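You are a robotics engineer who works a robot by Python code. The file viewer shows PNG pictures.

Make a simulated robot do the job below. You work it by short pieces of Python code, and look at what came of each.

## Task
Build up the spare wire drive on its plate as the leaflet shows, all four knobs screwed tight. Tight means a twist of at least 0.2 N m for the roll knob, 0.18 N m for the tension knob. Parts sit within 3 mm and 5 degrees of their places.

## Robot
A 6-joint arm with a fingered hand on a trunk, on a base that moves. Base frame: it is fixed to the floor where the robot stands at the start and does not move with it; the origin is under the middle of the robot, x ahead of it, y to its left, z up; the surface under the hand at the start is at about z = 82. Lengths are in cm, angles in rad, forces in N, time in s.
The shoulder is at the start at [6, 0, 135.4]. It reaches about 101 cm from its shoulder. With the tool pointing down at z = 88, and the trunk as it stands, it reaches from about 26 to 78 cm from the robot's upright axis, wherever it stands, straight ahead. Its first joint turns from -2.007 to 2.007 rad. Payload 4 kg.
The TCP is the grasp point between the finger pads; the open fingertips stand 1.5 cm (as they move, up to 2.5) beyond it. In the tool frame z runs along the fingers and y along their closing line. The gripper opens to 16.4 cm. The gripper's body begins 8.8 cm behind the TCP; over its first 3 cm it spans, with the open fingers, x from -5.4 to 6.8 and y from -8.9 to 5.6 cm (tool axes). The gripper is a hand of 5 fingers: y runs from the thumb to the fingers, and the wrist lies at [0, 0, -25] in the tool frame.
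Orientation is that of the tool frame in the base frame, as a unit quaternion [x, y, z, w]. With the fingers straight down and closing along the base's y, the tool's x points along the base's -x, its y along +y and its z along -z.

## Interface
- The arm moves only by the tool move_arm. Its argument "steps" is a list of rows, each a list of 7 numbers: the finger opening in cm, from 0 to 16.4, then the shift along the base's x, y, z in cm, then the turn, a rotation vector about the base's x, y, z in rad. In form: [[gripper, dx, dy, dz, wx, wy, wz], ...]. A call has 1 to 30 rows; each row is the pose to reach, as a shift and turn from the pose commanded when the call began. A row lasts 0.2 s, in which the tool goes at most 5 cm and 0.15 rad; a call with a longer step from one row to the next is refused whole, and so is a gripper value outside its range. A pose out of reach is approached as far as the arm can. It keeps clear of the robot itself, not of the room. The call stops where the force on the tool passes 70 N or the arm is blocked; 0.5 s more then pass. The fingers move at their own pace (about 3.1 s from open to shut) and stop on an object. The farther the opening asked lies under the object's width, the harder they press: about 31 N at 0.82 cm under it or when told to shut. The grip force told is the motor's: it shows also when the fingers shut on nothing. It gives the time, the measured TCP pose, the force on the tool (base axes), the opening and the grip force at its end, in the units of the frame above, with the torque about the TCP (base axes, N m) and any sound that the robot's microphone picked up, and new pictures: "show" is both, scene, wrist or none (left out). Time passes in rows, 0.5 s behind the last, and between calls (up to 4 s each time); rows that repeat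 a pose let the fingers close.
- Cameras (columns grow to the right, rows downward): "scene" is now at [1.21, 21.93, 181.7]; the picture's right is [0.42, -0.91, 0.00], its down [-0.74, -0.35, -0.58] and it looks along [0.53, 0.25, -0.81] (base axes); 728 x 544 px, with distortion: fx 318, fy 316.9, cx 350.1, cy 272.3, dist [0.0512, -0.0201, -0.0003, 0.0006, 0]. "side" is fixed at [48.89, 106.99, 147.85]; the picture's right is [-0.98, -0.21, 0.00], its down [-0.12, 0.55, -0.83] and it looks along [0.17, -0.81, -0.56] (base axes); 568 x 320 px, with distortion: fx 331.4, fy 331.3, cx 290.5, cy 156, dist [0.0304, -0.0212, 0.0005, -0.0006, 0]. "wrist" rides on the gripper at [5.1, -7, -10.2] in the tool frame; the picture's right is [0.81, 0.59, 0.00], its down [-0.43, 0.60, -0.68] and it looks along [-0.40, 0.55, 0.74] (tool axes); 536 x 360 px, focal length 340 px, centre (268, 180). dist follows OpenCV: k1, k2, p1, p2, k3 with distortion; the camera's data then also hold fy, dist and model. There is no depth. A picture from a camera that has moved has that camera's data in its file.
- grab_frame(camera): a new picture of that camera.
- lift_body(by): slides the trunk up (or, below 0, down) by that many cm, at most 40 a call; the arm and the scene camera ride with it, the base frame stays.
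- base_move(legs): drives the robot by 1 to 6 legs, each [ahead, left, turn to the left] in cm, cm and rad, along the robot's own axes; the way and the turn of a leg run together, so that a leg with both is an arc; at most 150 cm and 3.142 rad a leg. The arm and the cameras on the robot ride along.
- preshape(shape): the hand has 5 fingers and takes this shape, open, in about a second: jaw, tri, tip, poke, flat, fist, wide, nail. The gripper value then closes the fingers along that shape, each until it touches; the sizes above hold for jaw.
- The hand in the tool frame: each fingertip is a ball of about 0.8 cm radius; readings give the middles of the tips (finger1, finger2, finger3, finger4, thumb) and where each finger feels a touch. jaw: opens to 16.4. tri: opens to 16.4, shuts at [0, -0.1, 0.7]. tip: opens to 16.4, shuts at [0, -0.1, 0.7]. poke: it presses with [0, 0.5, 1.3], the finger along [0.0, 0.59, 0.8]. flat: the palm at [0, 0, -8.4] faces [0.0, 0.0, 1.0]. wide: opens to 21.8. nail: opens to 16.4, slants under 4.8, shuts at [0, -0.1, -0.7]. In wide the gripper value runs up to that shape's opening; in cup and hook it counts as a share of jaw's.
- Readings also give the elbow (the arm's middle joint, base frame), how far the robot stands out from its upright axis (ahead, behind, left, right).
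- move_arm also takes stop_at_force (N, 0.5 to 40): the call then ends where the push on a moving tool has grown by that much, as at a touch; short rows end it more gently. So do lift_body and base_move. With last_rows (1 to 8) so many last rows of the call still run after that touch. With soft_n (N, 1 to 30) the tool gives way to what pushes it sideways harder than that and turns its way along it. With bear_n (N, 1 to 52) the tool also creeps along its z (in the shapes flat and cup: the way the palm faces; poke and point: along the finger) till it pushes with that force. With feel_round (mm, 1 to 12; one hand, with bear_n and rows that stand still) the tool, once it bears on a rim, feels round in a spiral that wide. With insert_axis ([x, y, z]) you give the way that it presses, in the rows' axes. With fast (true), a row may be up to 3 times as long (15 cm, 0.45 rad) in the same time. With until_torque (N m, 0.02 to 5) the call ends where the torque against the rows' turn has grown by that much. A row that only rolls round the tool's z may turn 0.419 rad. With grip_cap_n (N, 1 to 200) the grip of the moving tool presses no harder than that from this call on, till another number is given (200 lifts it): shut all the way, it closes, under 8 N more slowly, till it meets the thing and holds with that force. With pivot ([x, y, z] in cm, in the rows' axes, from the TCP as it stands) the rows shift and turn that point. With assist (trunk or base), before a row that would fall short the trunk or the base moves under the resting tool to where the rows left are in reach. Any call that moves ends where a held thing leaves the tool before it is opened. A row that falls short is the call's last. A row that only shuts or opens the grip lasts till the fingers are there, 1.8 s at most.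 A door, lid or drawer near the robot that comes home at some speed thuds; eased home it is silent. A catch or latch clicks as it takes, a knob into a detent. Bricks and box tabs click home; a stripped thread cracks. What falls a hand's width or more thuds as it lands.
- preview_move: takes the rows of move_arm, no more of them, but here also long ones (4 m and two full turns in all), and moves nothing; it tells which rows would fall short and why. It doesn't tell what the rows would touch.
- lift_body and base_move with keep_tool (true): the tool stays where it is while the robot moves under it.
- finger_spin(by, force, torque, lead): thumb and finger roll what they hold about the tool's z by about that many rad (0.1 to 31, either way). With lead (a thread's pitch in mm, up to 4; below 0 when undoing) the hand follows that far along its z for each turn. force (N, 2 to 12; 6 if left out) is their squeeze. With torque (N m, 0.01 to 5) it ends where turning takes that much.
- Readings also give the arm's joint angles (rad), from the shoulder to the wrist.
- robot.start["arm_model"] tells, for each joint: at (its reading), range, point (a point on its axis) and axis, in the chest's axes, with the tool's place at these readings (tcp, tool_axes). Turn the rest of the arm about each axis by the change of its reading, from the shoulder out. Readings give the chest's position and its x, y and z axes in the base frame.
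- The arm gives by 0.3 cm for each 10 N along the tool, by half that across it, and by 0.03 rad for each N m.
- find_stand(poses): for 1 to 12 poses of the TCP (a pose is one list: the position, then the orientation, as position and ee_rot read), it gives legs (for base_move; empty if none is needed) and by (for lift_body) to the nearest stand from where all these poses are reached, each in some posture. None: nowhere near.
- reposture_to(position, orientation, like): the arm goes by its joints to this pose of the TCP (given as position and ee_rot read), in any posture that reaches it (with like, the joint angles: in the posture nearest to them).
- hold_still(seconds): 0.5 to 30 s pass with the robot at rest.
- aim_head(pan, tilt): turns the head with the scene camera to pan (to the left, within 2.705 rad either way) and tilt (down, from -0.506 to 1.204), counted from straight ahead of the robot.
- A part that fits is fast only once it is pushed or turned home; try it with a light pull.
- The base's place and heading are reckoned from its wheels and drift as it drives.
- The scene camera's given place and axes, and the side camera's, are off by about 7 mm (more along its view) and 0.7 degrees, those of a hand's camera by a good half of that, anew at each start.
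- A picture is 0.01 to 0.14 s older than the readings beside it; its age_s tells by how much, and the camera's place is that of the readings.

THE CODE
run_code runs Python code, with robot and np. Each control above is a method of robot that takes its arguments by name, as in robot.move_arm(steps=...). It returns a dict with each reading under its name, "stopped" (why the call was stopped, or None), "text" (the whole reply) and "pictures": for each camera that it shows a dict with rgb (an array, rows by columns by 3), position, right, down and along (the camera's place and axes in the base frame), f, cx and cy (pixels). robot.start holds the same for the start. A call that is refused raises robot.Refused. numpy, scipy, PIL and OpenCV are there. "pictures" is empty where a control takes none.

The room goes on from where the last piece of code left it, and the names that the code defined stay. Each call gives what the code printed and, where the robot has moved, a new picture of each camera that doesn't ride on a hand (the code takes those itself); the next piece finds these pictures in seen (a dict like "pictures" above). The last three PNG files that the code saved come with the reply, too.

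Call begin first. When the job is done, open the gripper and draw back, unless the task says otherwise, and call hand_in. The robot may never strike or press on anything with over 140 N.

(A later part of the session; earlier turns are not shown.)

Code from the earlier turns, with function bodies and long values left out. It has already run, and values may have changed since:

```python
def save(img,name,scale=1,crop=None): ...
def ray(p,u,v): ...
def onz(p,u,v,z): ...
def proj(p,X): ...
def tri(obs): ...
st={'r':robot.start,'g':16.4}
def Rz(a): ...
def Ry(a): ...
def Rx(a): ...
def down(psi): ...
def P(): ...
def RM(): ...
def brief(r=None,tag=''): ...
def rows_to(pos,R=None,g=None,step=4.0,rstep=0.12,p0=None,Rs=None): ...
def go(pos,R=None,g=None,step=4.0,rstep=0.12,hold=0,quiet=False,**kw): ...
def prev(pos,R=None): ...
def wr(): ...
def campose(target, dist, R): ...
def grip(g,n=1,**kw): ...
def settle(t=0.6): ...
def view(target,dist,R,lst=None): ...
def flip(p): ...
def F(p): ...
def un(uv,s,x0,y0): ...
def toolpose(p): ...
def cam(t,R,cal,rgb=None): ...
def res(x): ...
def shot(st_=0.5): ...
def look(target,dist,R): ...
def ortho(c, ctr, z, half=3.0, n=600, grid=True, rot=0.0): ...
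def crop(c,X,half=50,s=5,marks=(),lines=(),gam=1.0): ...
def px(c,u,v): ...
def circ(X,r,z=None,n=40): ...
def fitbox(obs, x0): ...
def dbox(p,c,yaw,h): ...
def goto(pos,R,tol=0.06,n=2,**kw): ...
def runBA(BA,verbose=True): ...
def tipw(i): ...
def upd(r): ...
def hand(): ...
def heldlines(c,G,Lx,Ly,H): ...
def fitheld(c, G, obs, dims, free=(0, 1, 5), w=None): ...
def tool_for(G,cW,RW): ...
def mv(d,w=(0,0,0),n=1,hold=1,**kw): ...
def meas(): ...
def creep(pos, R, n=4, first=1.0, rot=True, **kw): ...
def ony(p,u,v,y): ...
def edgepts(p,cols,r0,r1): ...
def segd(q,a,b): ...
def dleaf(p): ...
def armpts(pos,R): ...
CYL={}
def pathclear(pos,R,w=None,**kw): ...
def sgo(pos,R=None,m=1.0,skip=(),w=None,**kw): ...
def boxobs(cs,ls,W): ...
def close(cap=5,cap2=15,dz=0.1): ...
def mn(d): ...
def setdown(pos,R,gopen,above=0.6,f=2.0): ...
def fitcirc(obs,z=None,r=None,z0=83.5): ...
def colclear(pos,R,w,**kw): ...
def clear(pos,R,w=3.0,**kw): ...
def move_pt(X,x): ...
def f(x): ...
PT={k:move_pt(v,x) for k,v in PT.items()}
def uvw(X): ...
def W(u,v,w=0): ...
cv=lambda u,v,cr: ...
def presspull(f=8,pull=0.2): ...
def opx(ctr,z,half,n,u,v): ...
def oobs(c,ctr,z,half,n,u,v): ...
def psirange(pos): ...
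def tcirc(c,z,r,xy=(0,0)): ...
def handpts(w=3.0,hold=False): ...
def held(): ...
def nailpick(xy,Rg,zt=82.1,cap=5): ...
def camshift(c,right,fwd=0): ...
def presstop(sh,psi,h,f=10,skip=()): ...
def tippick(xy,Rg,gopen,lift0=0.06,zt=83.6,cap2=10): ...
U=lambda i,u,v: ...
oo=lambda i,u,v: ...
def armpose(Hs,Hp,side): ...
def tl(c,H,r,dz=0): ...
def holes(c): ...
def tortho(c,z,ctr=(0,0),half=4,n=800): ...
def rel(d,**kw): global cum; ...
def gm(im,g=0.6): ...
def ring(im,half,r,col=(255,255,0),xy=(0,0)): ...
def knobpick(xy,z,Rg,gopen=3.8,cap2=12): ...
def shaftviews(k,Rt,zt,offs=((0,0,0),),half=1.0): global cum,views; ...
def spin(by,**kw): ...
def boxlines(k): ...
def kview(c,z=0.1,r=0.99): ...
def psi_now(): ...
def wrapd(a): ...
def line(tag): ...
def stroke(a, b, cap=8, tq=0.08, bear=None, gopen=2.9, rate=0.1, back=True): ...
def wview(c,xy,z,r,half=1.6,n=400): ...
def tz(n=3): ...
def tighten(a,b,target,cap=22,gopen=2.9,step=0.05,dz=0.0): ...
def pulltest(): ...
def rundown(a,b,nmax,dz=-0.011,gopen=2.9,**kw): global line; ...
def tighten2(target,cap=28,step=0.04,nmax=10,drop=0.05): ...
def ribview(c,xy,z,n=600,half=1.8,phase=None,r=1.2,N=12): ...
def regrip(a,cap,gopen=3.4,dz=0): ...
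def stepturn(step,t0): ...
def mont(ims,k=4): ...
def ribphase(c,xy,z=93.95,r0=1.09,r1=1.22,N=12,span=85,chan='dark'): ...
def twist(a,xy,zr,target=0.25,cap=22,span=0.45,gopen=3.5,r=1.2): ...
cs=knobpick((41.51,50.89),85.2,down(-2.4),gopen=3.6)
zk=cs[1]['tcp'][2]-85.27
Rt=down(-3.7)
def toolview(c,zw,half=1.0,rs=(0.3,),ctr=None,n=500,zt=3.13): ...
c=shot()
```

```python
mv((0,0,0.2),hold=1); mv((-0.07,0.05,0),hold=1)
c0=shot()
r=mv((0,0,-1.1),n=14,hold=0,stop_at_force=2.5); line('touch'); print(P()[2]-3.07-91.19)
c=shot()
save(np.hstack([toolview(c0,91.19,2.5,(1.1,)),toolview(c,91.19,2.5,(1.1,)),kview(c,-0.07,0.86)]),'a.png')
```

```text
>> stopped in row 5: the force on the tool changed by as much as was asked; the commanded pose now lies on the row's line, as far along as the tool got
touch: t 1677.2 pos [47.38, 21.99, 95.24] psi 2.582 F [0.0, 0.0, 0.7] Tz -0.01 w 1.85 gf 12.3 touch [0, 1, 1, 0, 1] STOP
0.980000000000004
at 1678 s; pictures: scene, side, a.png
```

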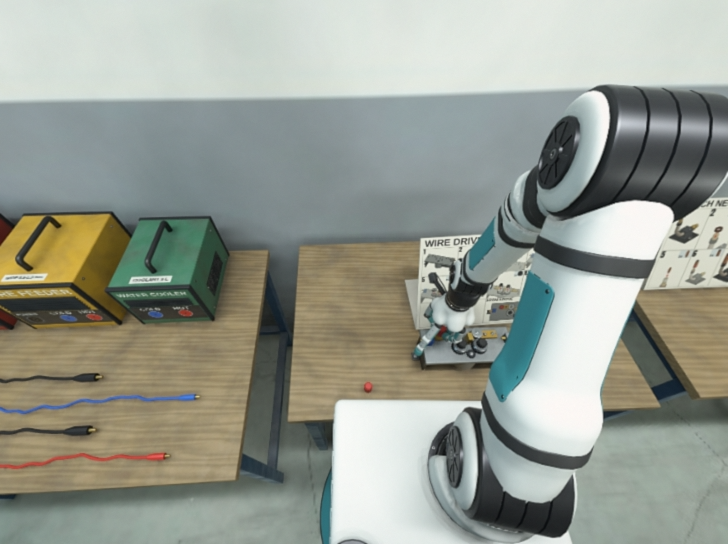

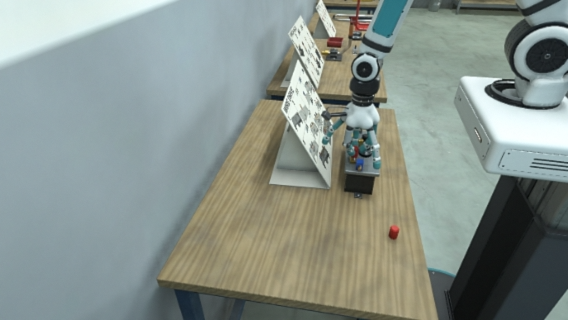

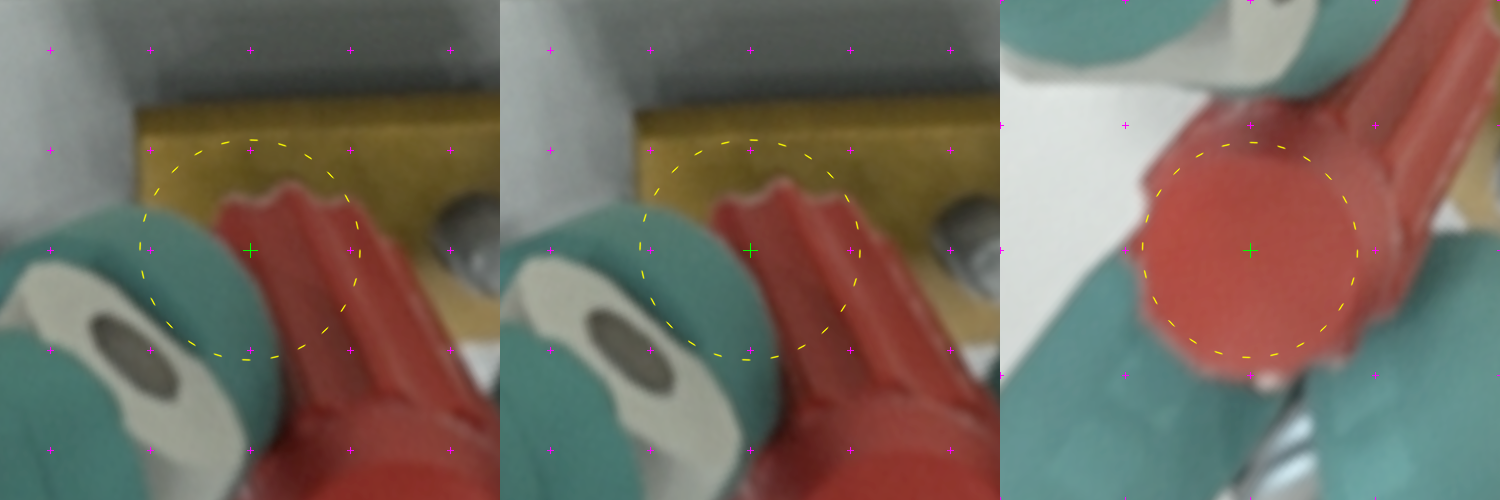

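```python
r=mv((0,0,0),n=1,hold=6,bear_n=3); line('bear'); print(P()[2]-3.07-91.19)
r=mv((0,0,0),(0,0,0.25),n=5,hold=3,bear_n=3); line('bear+turn'); print(P()[2]-3.07-91.19); hand()
c=shot()
save(np.hstack([toolview(c,91.19,2.5,(1.1,)),kview(c,-0.07,0.86)]),'a.png')
```

```text
bear: t 1679.6 pos [47.35, 21.88, 94.98] psi 2.582 F [-0.21, -0.15, 0.31] Tz -0.01 w 1.85 gf 12.2 touch [0, 1, 1, 0, 1] 
0.7200000000000131
bear+turn: t 1681.6 pos [47.27, 21.86, 94.81] psi 2.830 F [-0.17, -1.68, 2.68] Tz -0.1 w 1.78 gf 12.0 touch [0, 1, 1, 0, 1] 
0.5500000000000114
   tips [[8.9, -2.91, 0.55], [0.81, 1.51, 0.62], [-1.15, 1.39, 0.67], [-8.81, -2.9, 0.53], [-0.01, -1.57, 0.57]] touch [None, [0.62, 1.05, 0.6], [-0.79, 0.77, 0.69], None, [-0.05, -1.05, 0.6]] w 1.78 gf 12.0 meanF [-0.17, -1.68, 2.68]
at 1682 s; pictures: scene, side, a.png
```

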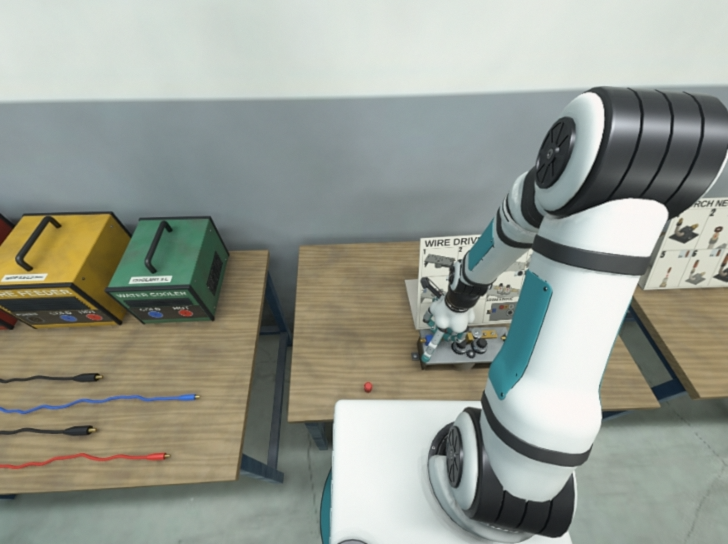

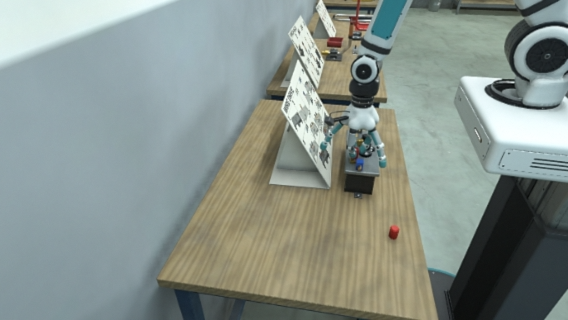

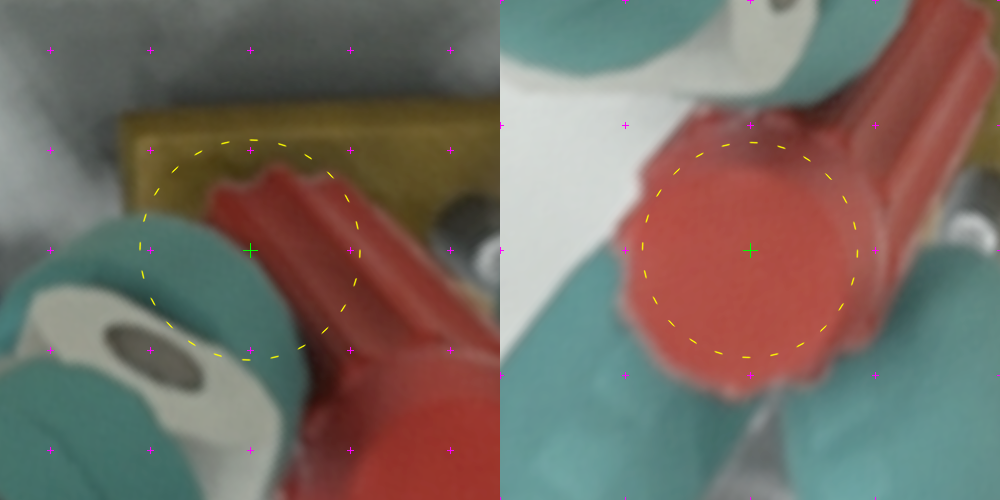

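```python
r=mv((0,0,0),(0,0,-1.05),n=12,hold=0,bear_n=3,until_torque=0.22); line('turn'); print(P()[2]-3.07-91.19); hand()
mv((0,0,0.12),hold=2); line('ease')
r=mv((0,0,0.25),n=4,hold=4); line('pull')
r=mv((0,0,-0.2),n=2,hold=2); line('back')
c=shot()
save(np.hstack([toolview(c,91.19,2.5,(1.1,)),kview(c,-0.07,0.86)]),'a.png')
```

```text
turn: t 1685.0 pos [47.37, 22.04, 94.76] psi 1.782 F [-0.3, 2.0, 3.1] Tz 0.01 w 1.83 gf 12.2 touch [0, 1, 1, 0, 1] 
0.5000000000000142
   tips [[8.9, -2.91, 0.55], [1.13, 1.26, 0.51], [-0.93, 1.29, 0.76], [-8.81, -2.9, 0.53], [-0.01, -1.57, 0.57]] touch [None, [0.68, 0.85, 0.6], [-0.59, 0.87, 0.73], None, [0.15, -1.07, 0.6]] w 1.83 gf 12.2 meanF None
ease: t 1686.2 pos [47.37, 22.02, 94.79] psi 1.783 F [-0.01, 1.5, 0.32] Tz 0.05 w 1.78 gf 12.0 touch [0, 1, 1, 0, 1] 
pull: t 1688.2 pos [47.33, 21.97, 94.92] psi 1.783 F [0.04, 1.57, -6.28] Tz 0.02 w 1.72 gf 11.9 touch [0, 1, 1, 0, 1] 
back: t 1689.5 pos [47.31, 21.93, 94.82] psi 1.783 F [-0.14, 1.34, -1.93] Tz 0.03 w 1.74 gf 12.4 touch [0, 1, 1, 0, 1]
at 1690 s; pictures: scene, side, a.png
```

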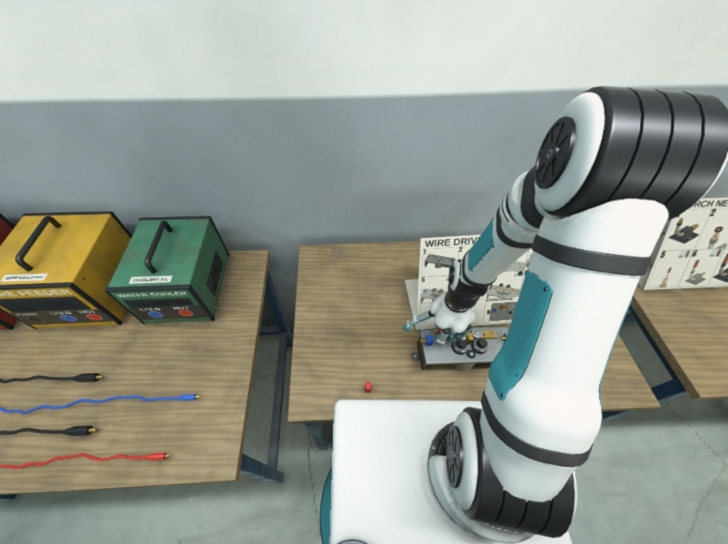

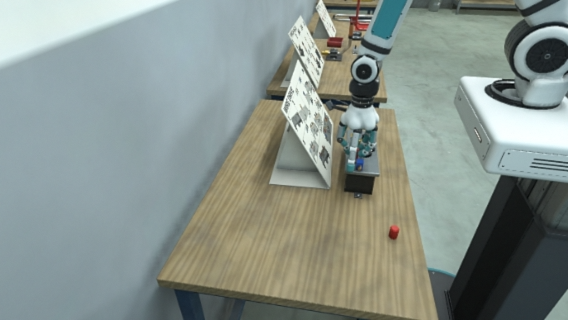

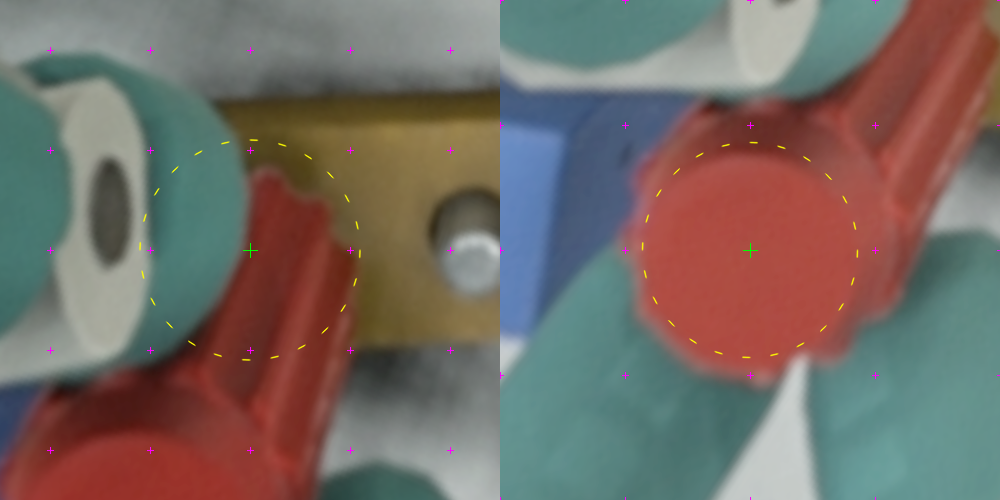

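```python
grip(3.0,3)
SL=np.array([47.43,21.95])
mv((0.07,0.02,-0.05),(0,0,1.0),n=5,hold=1)
c0=shot(); print(c0['tcp'])
ok=rundown(-3.5,-4.55,12,dz=-0.02,gopen=2.9)
c=shot(); print(c['tcp'])
save(np.hstack([kview(c0,-0.1,0.86),kview(c,-0.1,0.86),toolview(c,91.19,2.5,(1.1,))]),'a.png')
```

```text
[47.451 22.039 94.833]
0 [47.52, 22.0, 94.85] [0.1, 0.4, -0.7] 0.05 [0, 1, 1, 0, 1] | 1 [47.55, 21.81, 94.72] [2.4, 0.6, 0.5] 0.04 [0, 1, 1, 0, 1]
2 [47.49, 21.82, 94.79] [-0.3, -1.8, 0.0] 0.02 [0, 1, 1, 0, 1] | 3 [47.52, 21.9, 94.79] [0.5, -1.2, -0.1] 0.04 [0, 1, 1, 0, 1]
4 [47.55, 21.77, 94.65] [1.2, -2.2, 1.4] 0.02 [0, 1, 1, 0, 1] | 5 [47.4, 21.87, 94.67] [0.7, -2.5, 0.7] 0.04 [0, 1, 1, 0, 1]
6 [47.4, 21.85, 94.64] [-0.3, 0.5, -0.6] 0.02 [0, 1, 1, 0, 1] | 7 [47.44, 21.95, 94.53] [-2.1, -0.4, 0.2] 0.0 [0, 1, 1, 0, 1]
8 [47.42, 21.81, 94.58] [-0.3, -1.7, 0.4] 0.02 [0, 1, 1, 0, 1] | 9 [47.42, 21.87, 94.55] [-1.5, 1.2, 0.7] 0.0 [0, 1, 1, 0, 1]
10 [47.43, 21.85, 94.46] [-0.5, 1.5, -0.1] 0.02 [0, 1, 1, 0, 1] | 11 [47.38, 21.93, 94.56] [1.4, -1.8, -0.1] 0.02 [0, 1, 1, 0, 1]

end: t 1794.2 pos [47.32, 21.85, 94.45] psi 2.784 F [0.0, -0.5, 0.7] Tz -0.02 w 2.83 gf 0.1 touch [0, 0, 0, 0, 0] 
[47.437 21.907 94.502]
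at 1795 s; pictures: scene, side, a.png
```

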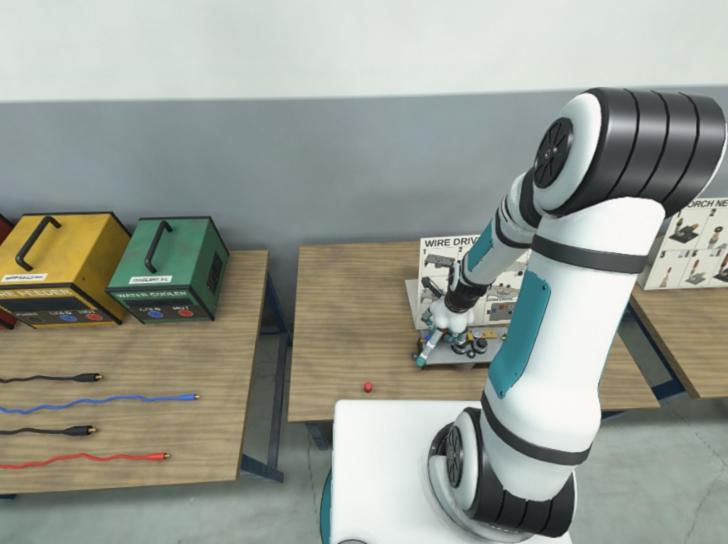

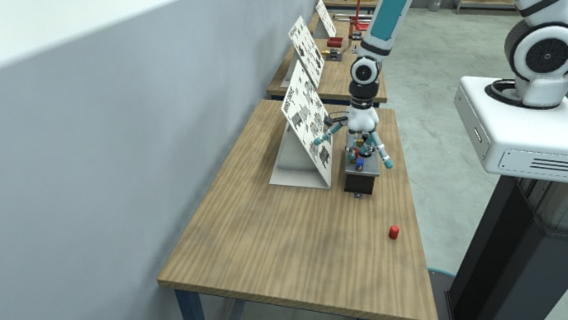

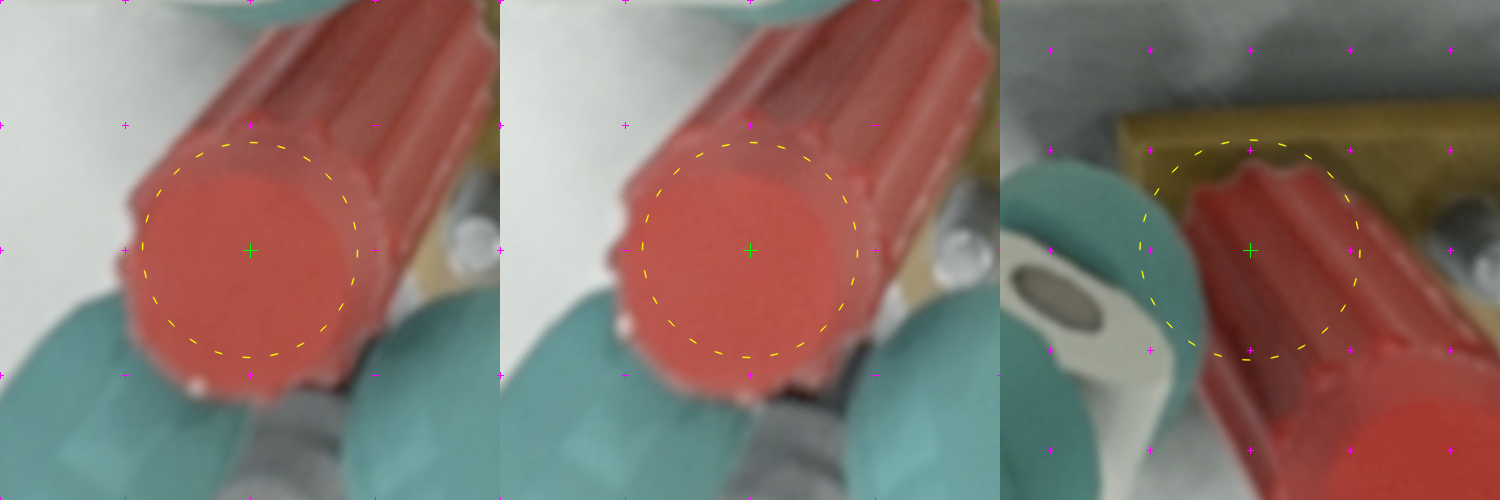

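```python
mv((0,0.03,0),hold=0)
ok=rundown(-3.5,-4.55,14,dz=-0.007,gopen=2.9)
c=shot(); print(c['tcp'])
save(np.hstack([kview(c,-0.1,0.86),toolview(c,91.19,2.5,(1.1,))]),'a.png')
```

```text
0 [47.33, 21.89, 94.48] [2.3, -1.0, -0.6] 0.03 [0, 1, 1, 0, 1] | 1 [47.47, 21.82, 94.43] [-1.2, -2.4, -0.5] 0.01 [0, 1, 1, 0, 1]
2 [47.48, 21.95, 94.59] [0.9, -0.7, -0.1] 0.01 [0, 1, 1, 0, 1] | 3 [47.51, 21.92, 94.31] [0.0, 0.7, 0.0] 0.02 [0, 1, 1, 0, 1]
4 [47.46, 21.93, 94.32] [1.2, -2.3, 0.2] 0.02 [0, 1, 1, 0, 1] | 5 [47.44, 21.84, 94.44] [2.0, -0.1, 0.0] 0.01 [0, 1, 1, 0, 1]
6 [47.46, 21.81, 94.46] [0.1, -2.5, -0.1] 0.02 [0, 1, 1, 0, 1] | 7 [47.37, 21.85, 94.52] [-1.3, -3.9, -0.2] 0.03 [0, 1, 1, 0, 1]
8 [47.55, 21.9, 94.54] [0.1, 0.7, 0.9] 0.02 [0, 1, 1, 0, 1] | 9 [47.57, 21.94, 94.53] [1.1, -2.6, 1.0] 0.04 [0, 1, 1, 0, 1]
10 [47.4, 21.88, 94.38] [-1.3, -2.0, 0.6] 0.01 [0, 1, 1, 0, 1] | 11 [47.43, 21.93, 94.43] [-0.8, -2.0, 1.8] 0.08 [0, 1, 1, 0, 1]
   >> stopped in row 10: the torque grew by the amount asked; the commanded pose is now the measured one
12 [47.4, 21.77, 94.54] [0.6, -2.5, 0.7] 0.03 [0, 1, 1, 0, 1] | 
end: t 1897.9 pos [47.4, 21.77, 94.54] psi 1.951 F [0.6, -2.5, 0.7] Tz 0.03 w 1.83 gf 7.8 touch [0, 1, 1, 0, 1] STOP
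[47.518 21.809 94.471]
at 1898 s; pictures: scene, side, a.png
```

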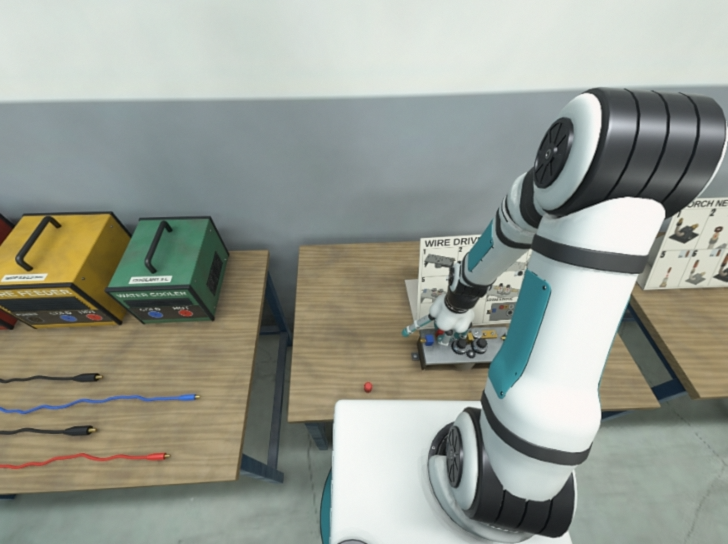

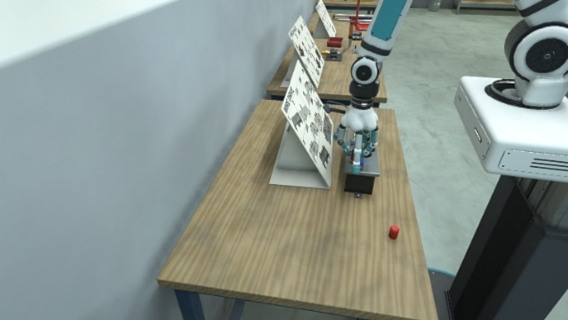

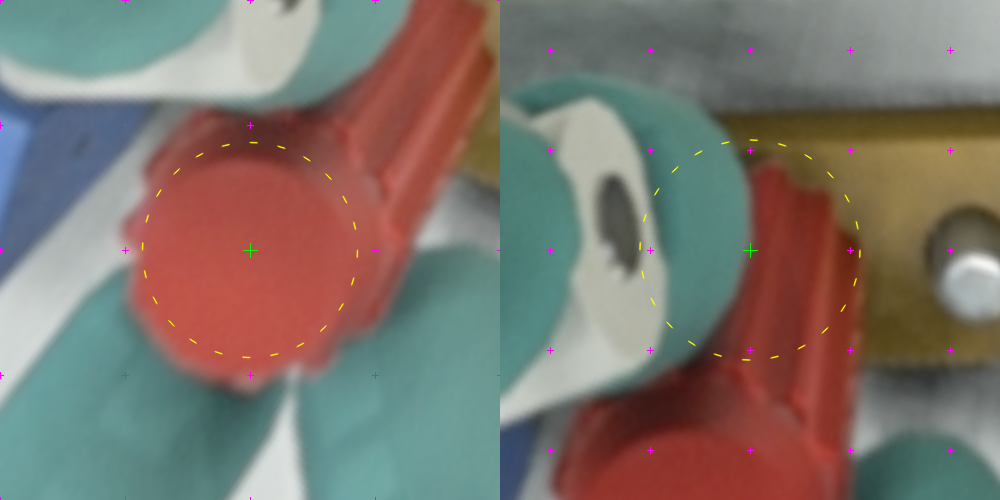

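```python
print(tz(4))
grip(3.2,3)
mv((0,0,0),(0,0,wrapd(-4.55-psi_now())),n=2,hold=1); ca=shot()
mv((0,0,0),(0,0,1.05),n=6,hold=1); cb=shot()
print(ca['tcp'],cb['tcp'])
save(np.vstack([np.hstack([wview(k,SL,94.39,0.86,1.6,500) for k in (ca,cb)]),np.hstack([wview(k,SL,91.19,1.13,2.6,500) for k in (ca,cb)])]),'a.png')
```

```text
0.055
[47.525 21.865 94.471] [47.498 21.829 94.501]
at 1906 s; pictures: scene, side, a.png
```

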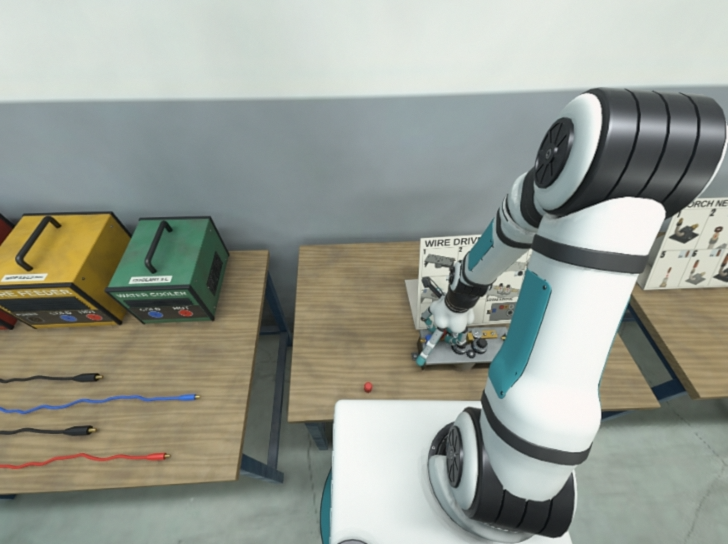

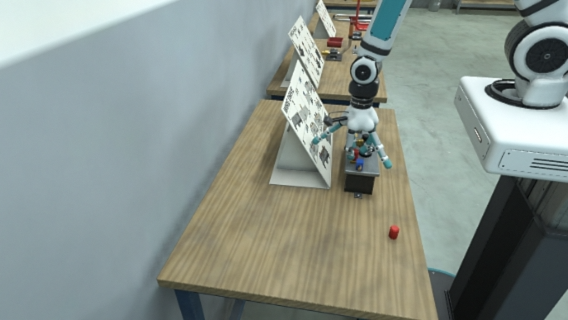

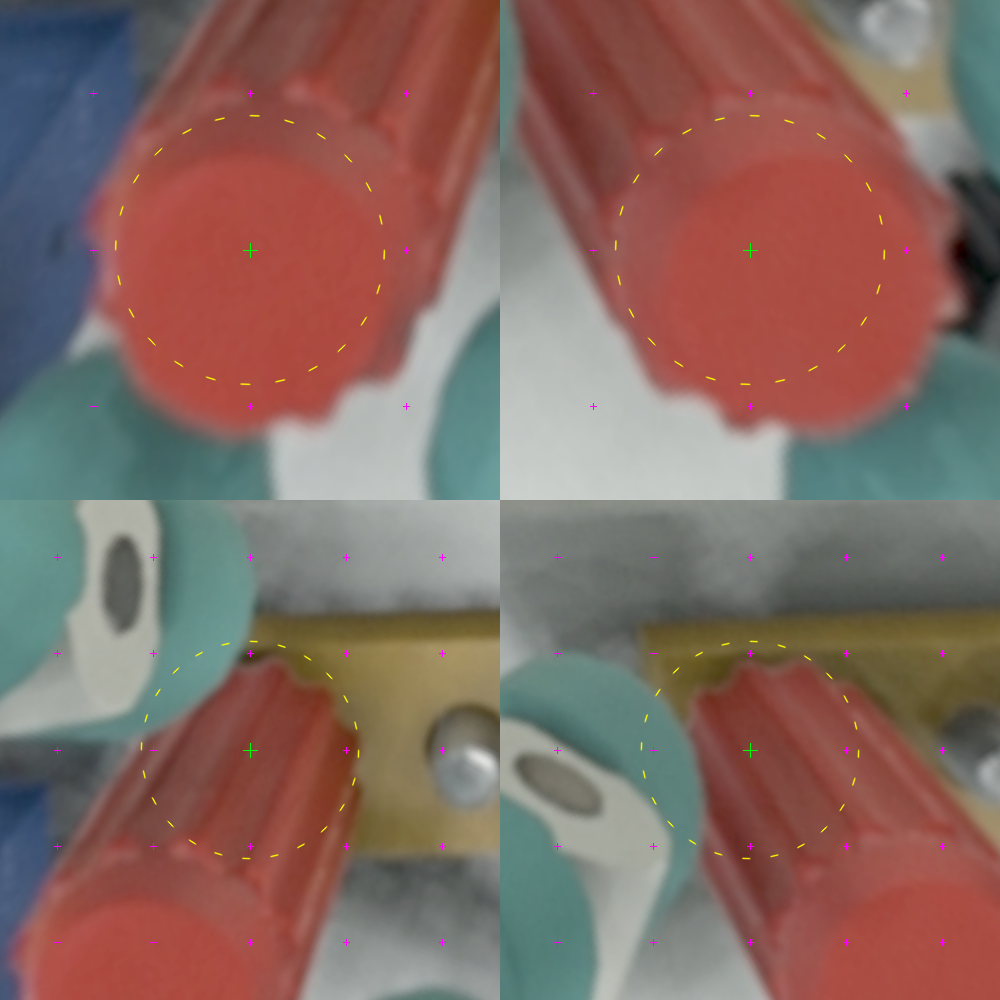

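```python
SL=np.array([47.44,21.87])
mv((-0.04,0.04,-0.03),hold=0)
ok=rundown(-3.5,-4.55,10,dz=-0.007,gopen=3.0)
print(tz(4))
c=shot(); print(c['tcp'])
save(np.hstack([kview(c,-0.1,0.86),toolview(c,91.19,2.5,(1.1,))]),'a.png')
```

```text
>> stopped in row 6: the torque grew by the amount asked; the commanded pose is now the measured one
0 [47.53, 22.04, 94.36] [0.0, -1.2, -0.2] 0.11 [0, 1, 1, 0, 1] | 
end: t 1910.6 pos [47.53, 22.04, 94.36] psi 2.274 F [0.0, -1.2, -0.2] Tz 0.11 w 1.87 gf 8.1 touch [0, 1, 1, 0, 1] STOP
0.0475
[47.544 22.035 94.404]
at 1913 s; pictures: scene, side, a.png
```

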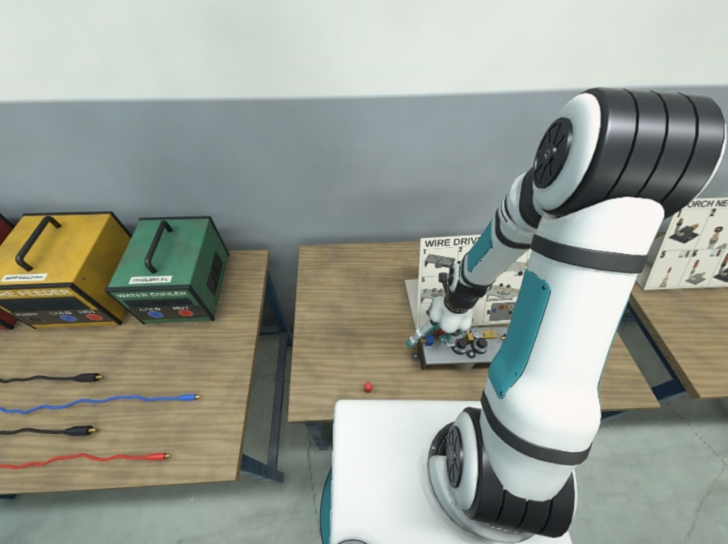

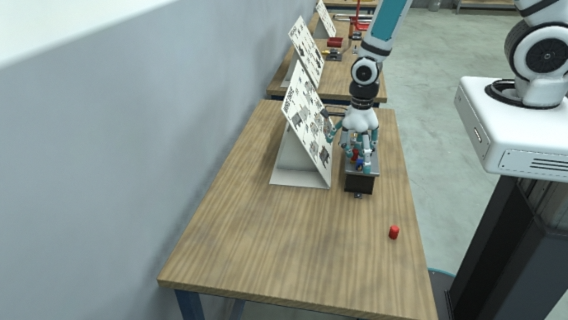

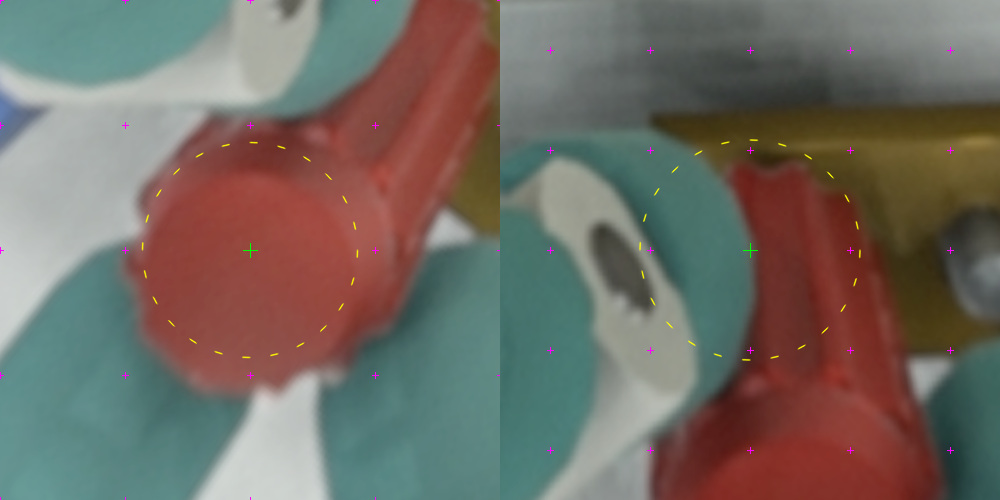

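```python
def stroke2(a,b,cap,tq,gopen=3.2,rate=0.06,dz=0.0):
    grip(gopen,3); d=wrapd(a-psi_now())
    mv((0,0,dz),(0,0,d),n=max(1,int(np.ceil(abs(d)/0.2))),hold=1)
    assert not any(t is not None for t in (st['r'].get('touch') or [])), 'finger still touching'
    c0=shot(0)
    grip(0,5,grip_cap_n=8); r=mv((0,0,0),hold=4,grip_cap_n=cap); tg=tz(2)
    r=mv((0,0,0),(0,0,b-a),n=int(np.ceil(abs(b-a)/rate)),hold=0,until_torque=float(tq-tg))
    assert 'heard' not in r['text'], r['text']
    v=[r['wrist_torque'][2]]+[tz(1) for _ in range(3)]
    print(f"tg {tg:.3f} turned {wrapd(a-psi_now()):.2f} T {v} F {st['r'].get('mean force')} w {st['r']['width']} gf {st['r']['gripper_force']} pos {st['r']['position']}")
    return bool(r['stopped']),np.mean(v),c0
cs=[]
for i in range(4):
    s_,T,c0=stroke2(-3.5,-4.4,14,0.17); cs.append(c0)
    if s_: break
cs.append(shot())
save(mont([ribview(k,SL,94.35,400,r=1.13) for k in cs]),'a.png')
```

```text
tg 0.005 turned 0.90 T [0.16, 0.19, 0.15, 0.15] F [-0.01, 3.64, 1.47] w 1.96 gf 13.8 pos [47.49, 22.01, 94.36]
   >> stopped in row 7: the torque grew by the amount asked; the commanded pose is now the measured one
tg 0.000 turned 0.33 T [0.17, 0.16, 0.2, 0.2] F [2.39, -1.62, 0.28] w 1.78 gf 14.0 pos [47.39, 21.72, 94.29]
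at 1940 s; pictures: scene, side, a.png
```

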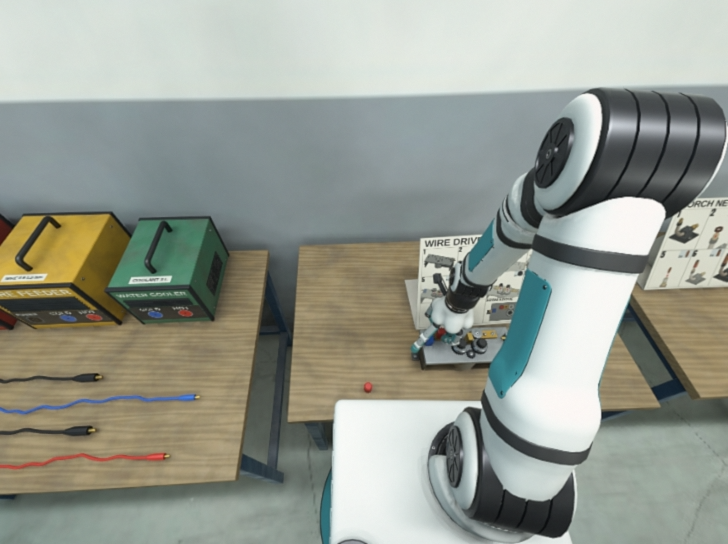

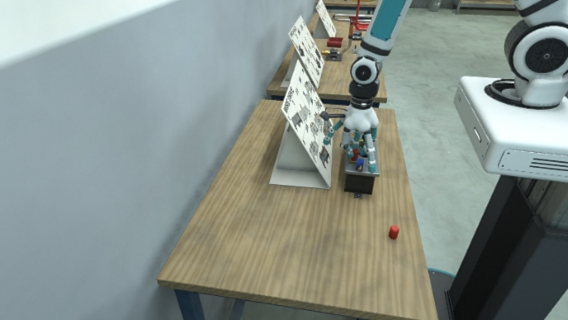

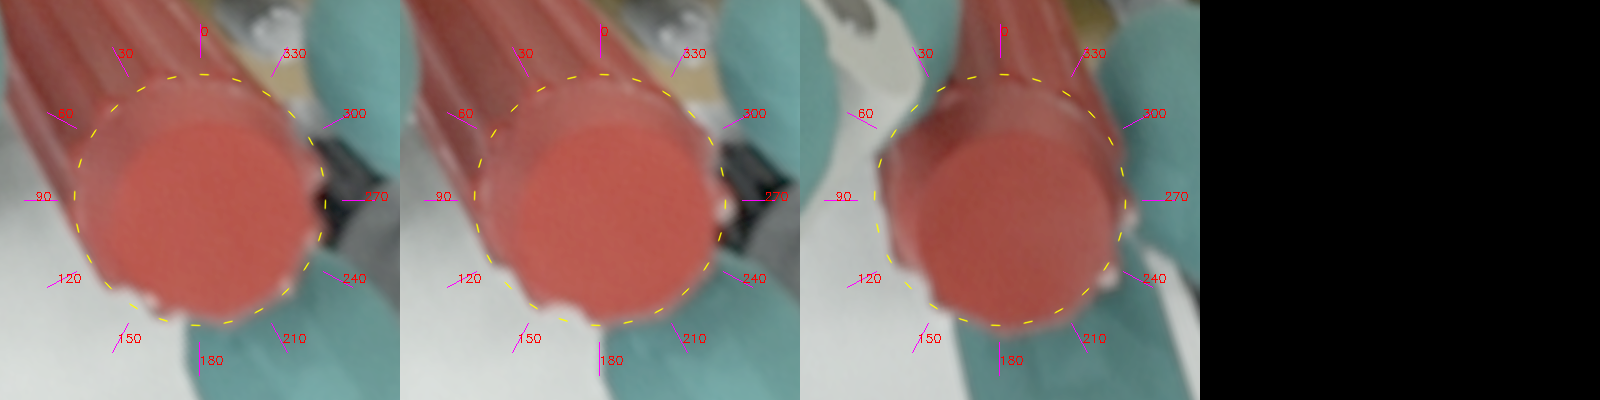

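```python
grip(3.3,3); line('open')
mv((0.03,0.06,0.03),hold=0)
T,cs=twist(-3.51,SL,94.35,0.24,cap=22,span=0.48,gopen=3.3,r=1.13)
```

```text
open: t 1942.0 pos [47.59, 21.79, 94.33] psi 2.450 F [0.67, -1.01, -0.29] Tz 0.01 w 3.39 gf 0.0 touch [0, 0, 0, 0, 0] 
soft: t 1947.7 pos [47.47, 21.97, 94.2] psi 2.775 F [0.27, 0.21, 0.15] Tz -0.04 w 1.85 gf 8.0 touch [0, 1, 1, 0, 1] 
shut: t 1949.5 pos [47.38, 21.96, 94.2] psi 2.775 F [1.45, 0.25, -0.08] Tz -0.05 w 1.95 gf 22.1 touch [0, 1, 1, 0, 1] 
zero 0.0 after grip -0.015
twist: t 1956.8 pos [47.39, 21.95, 94.24] psi 2.299 F [-0.6, -1.5, 1.0] Tz 0.25 w 1.87 gf 22.3 touch [0, 1, 1, 0, 1] 
   tips [[8.94, -2.89, 0.55], [1.19, 1.42, 0.65], [-0.9, 1.48, 0.58], [-8.84, -2.85, 0.55], [0.0, -1.43, 0.68]] touch [None, [0.81, 0.94, 0.51], [-0.7, 0.96, 0.59], None, [0.06, -0.97, 0.62]] w 1.87 gf 22.3 meanF None
[0.21, 0.18, 0.1, 0.13, 0.09, 0.1] mean 0.13499999999999998
hold: t 1959.8 pos [47.49, 22.08, 94.3] psi 2.295 F [-0.49, 2.23, -0.13] Tz 0.1 w 1.9 gf 21.8 touch [0, 1, 1, 0, 1] 
open: t 1961.6 pos [47.44, 21.96, 94.62] psi 2.292 F [-0.29, 0.79, -0.72] Tz -0.03 w 3.32 gf 0.0 touch [0, 0, 0, 0, 0] 
back: t 1962.6 pos [47.47, 21.93, 94.6] psi 2.780 F [-0.2, -0.4, -0.7] Tz 0.01 w 3.32 gf 0.0 touch [0, 0, 0, 0, 0]
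at 1963 s; pictures: scene, side, a.png
```

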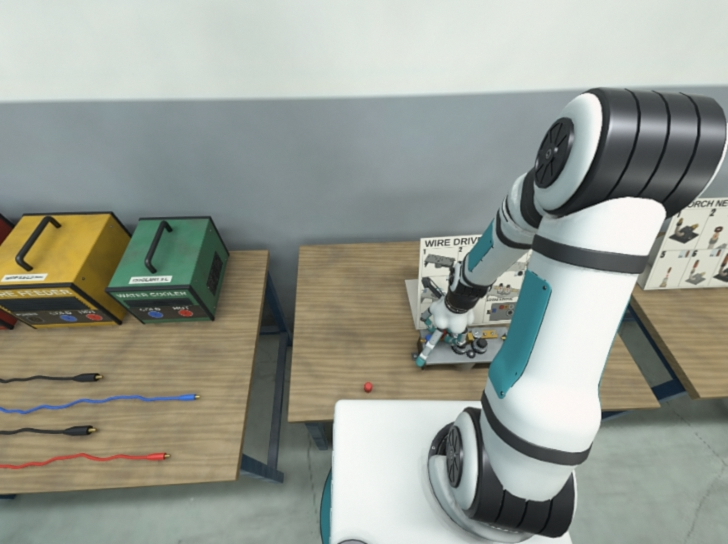

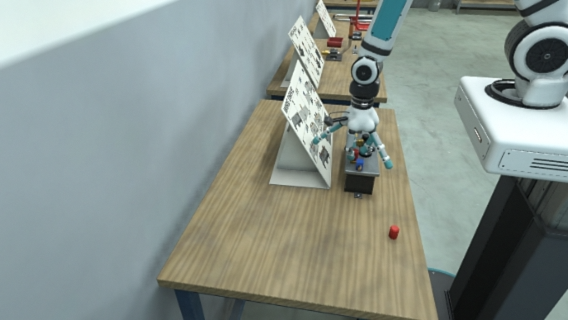

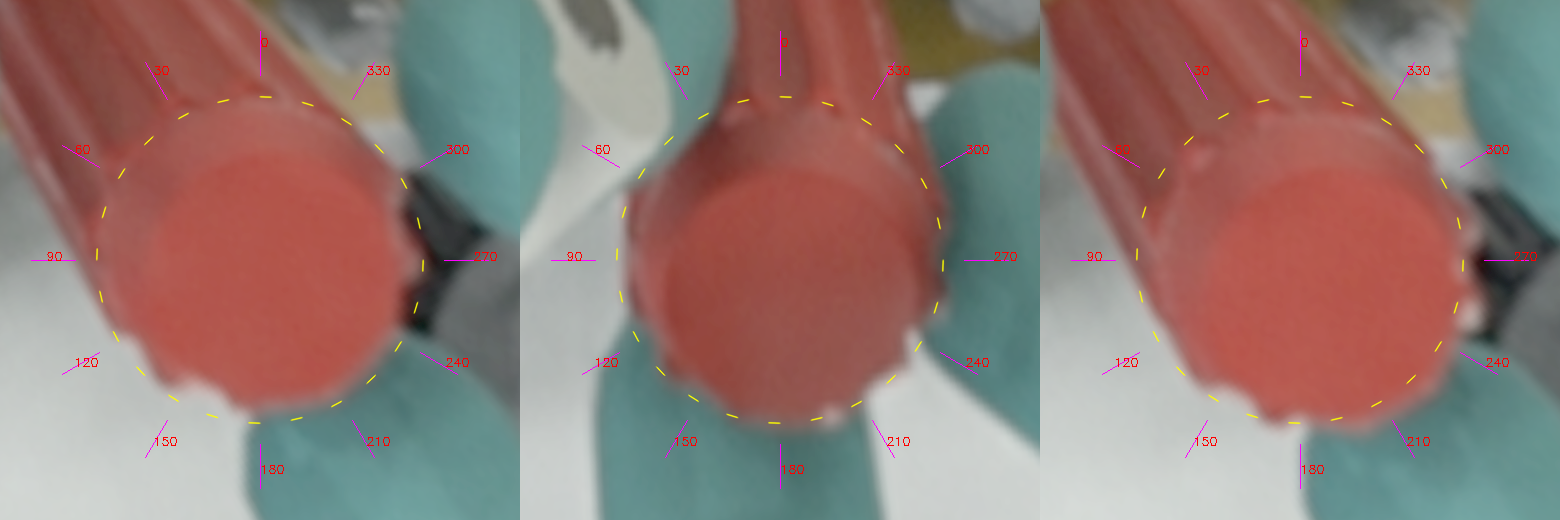

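```python
mv((0,0,0),(0,0,wrapd(-3.68-psi_now())),n=2,hold=1)
t0=tz(4); cs=[shot(0)]; print(cs[0]['tcp'])
grip(0,6,grip_cap_n=8); line('soft'); mv((0,0,0),hold=8,grip_cap_n=20); line('shut'); print('zero',t0,'after grip',tz(3))
best=0
for i in range(11):
    t=stepturn(0.05,t0); cs.append(shot(0))
    if t>=0.24 or t<best-0.07: break
    best=max(best,t)
save(mont([ribview(k,SL,94.35,400,r=1.13) for k in cs]),'a.png')
```

```text
[47.493 22.019 94.508]
soft: t 1968.3 pos [47.54, 21.91, 94.38] psi 2.599 F [-0.19, -0.69, 0.17] Tz -0.01 w 1.96 gf 5.9 touch [0, 1, 1, 0, 1] 
shut: t 1970.2 pos [47.55, 21.91, 94.37] psi 2.599 F [0.06, -1.18, 0.02] Tz -0.03 w 1.89 gf 14.1 touch [0, 1, 1, 0, 1] 
zero 4.336808689942018e-19 after grip -0.02
psi 2.555 T 0.007 [0.02, 0.02, -0.01, 0.0] gf 19.9 w 1.88 F [0.2, -1.89, 0.18] z 94.35
psi 2.507 T 0.048 [0.02, 0.04, 0.09, 0.04] gf 19.8 w 1.93 F [-0.37, 0.39, 0.22] z 94.33
psi 2.456 T 0.110 [0.07, 0.13, 0.11, 0.13] gf 20.3 w 1.88 F [-0.78, -1.31, 0.12] z 94.33
psi 2.405 T 0.177 [0.16, 0.17, 0.16, 0.22] gf 20.1 w 1.91 F [-1.25, -2.29, -0.12] z 94.33
psi 2.362 T 0.207 [0.19, 0.21, 0.22, 0.21] gf 19.9 w 1.81 F [-0.28, -1.64, -0.09] z 94.29
psi 2.307 T 0.223 [0.26, 0.25, 0.27, 0.11] gf 20.2 w 1.77 F [2.33, 1.35, -0.34] z 94.4
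psi 2.253 T 0.005 [0.04, 0.03, -0.05, 0.0] gf 19.4 w 1.81 F [1.47, 7.18, -0.08] z 94.28
at 1987 s; pictures: scene, side, a.png
```

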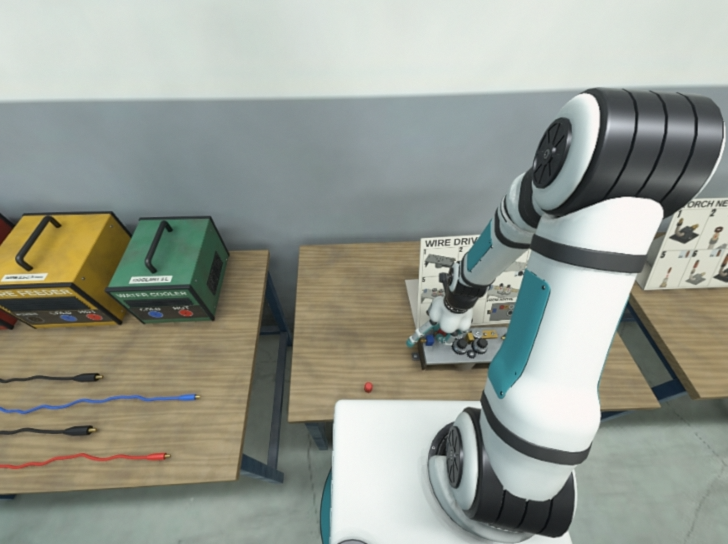

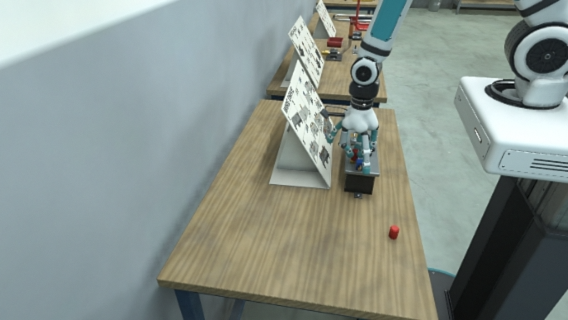

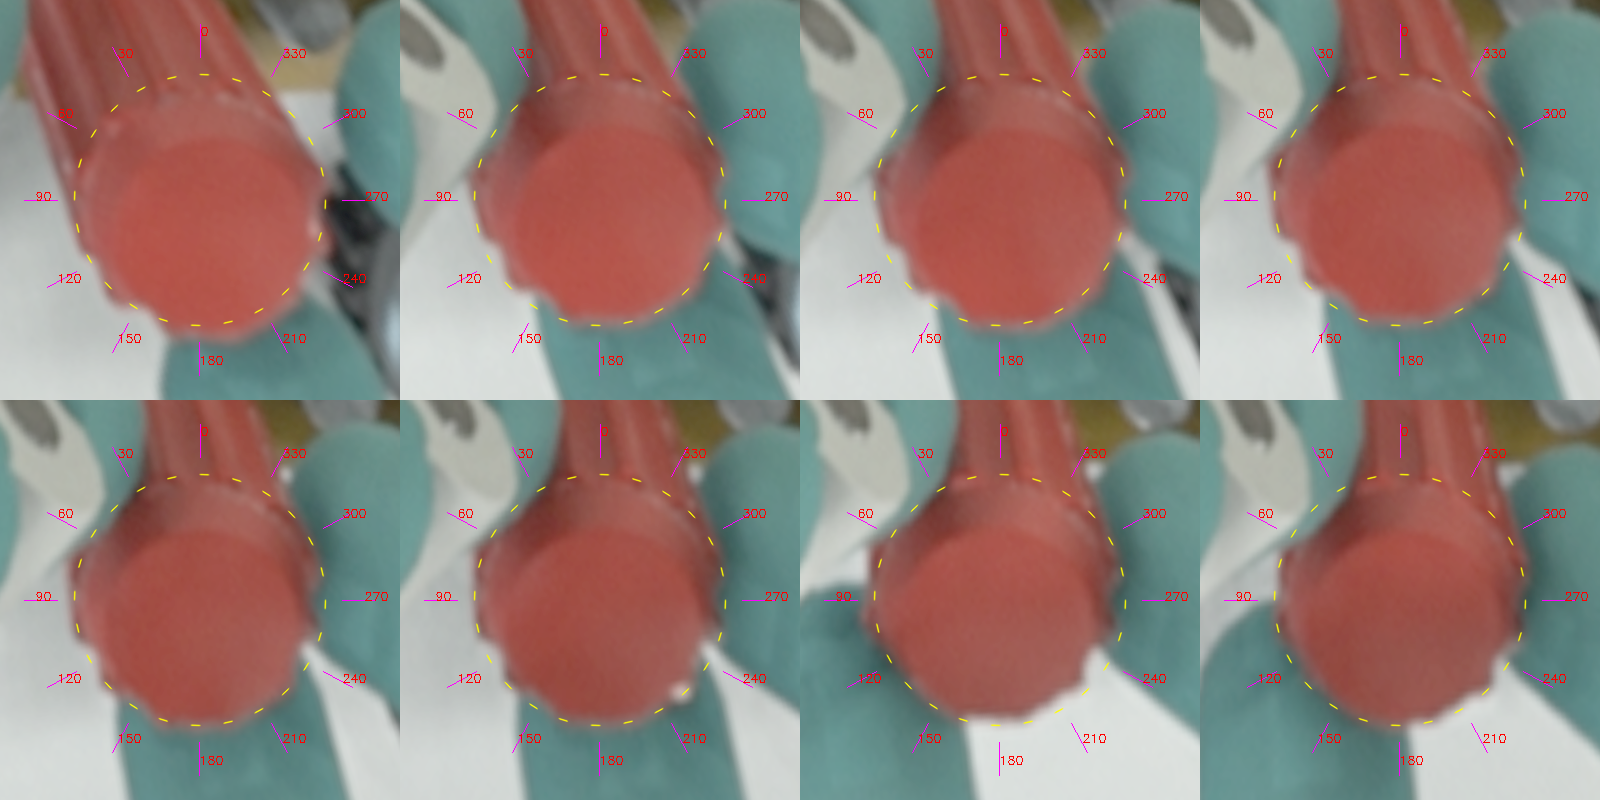

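```python
grip(3.6,4); line('open'); hand()
c1=shot()
assert not any(t is not None for t in (st['r'].get('touch') or []))
mv((0,0,0),(0,0,wrapd(-3.68-psi_now())),n=3,hold=1); c2=shot()
save(np.hstack([ribview(k,SL,94.35,520,r=1.13) for k in (cs[0],c2,c1)]),'a.png')
```

```text
open: t 1989.5 pos [47.37, 22.19, 94.5] psi 2.253 F [0.23, 0.91, -0.24] Tz -0.02 w 3.66 gf 0.0 touch [0, 0, 0, 0, 0] 
   tips [[11.16, -3.6, -0.95], [1.56, 2.15, 0.64], [-1.62, 2.06, 0.72], [-11.27, -3.7, -1.16], [-0.01, -2.66, 0.58]] touch None w 3.66 gf 0.0 meanF [0.23, 0.91, -0.24]
at 1991 s; pictures: scene, side, a.png
```

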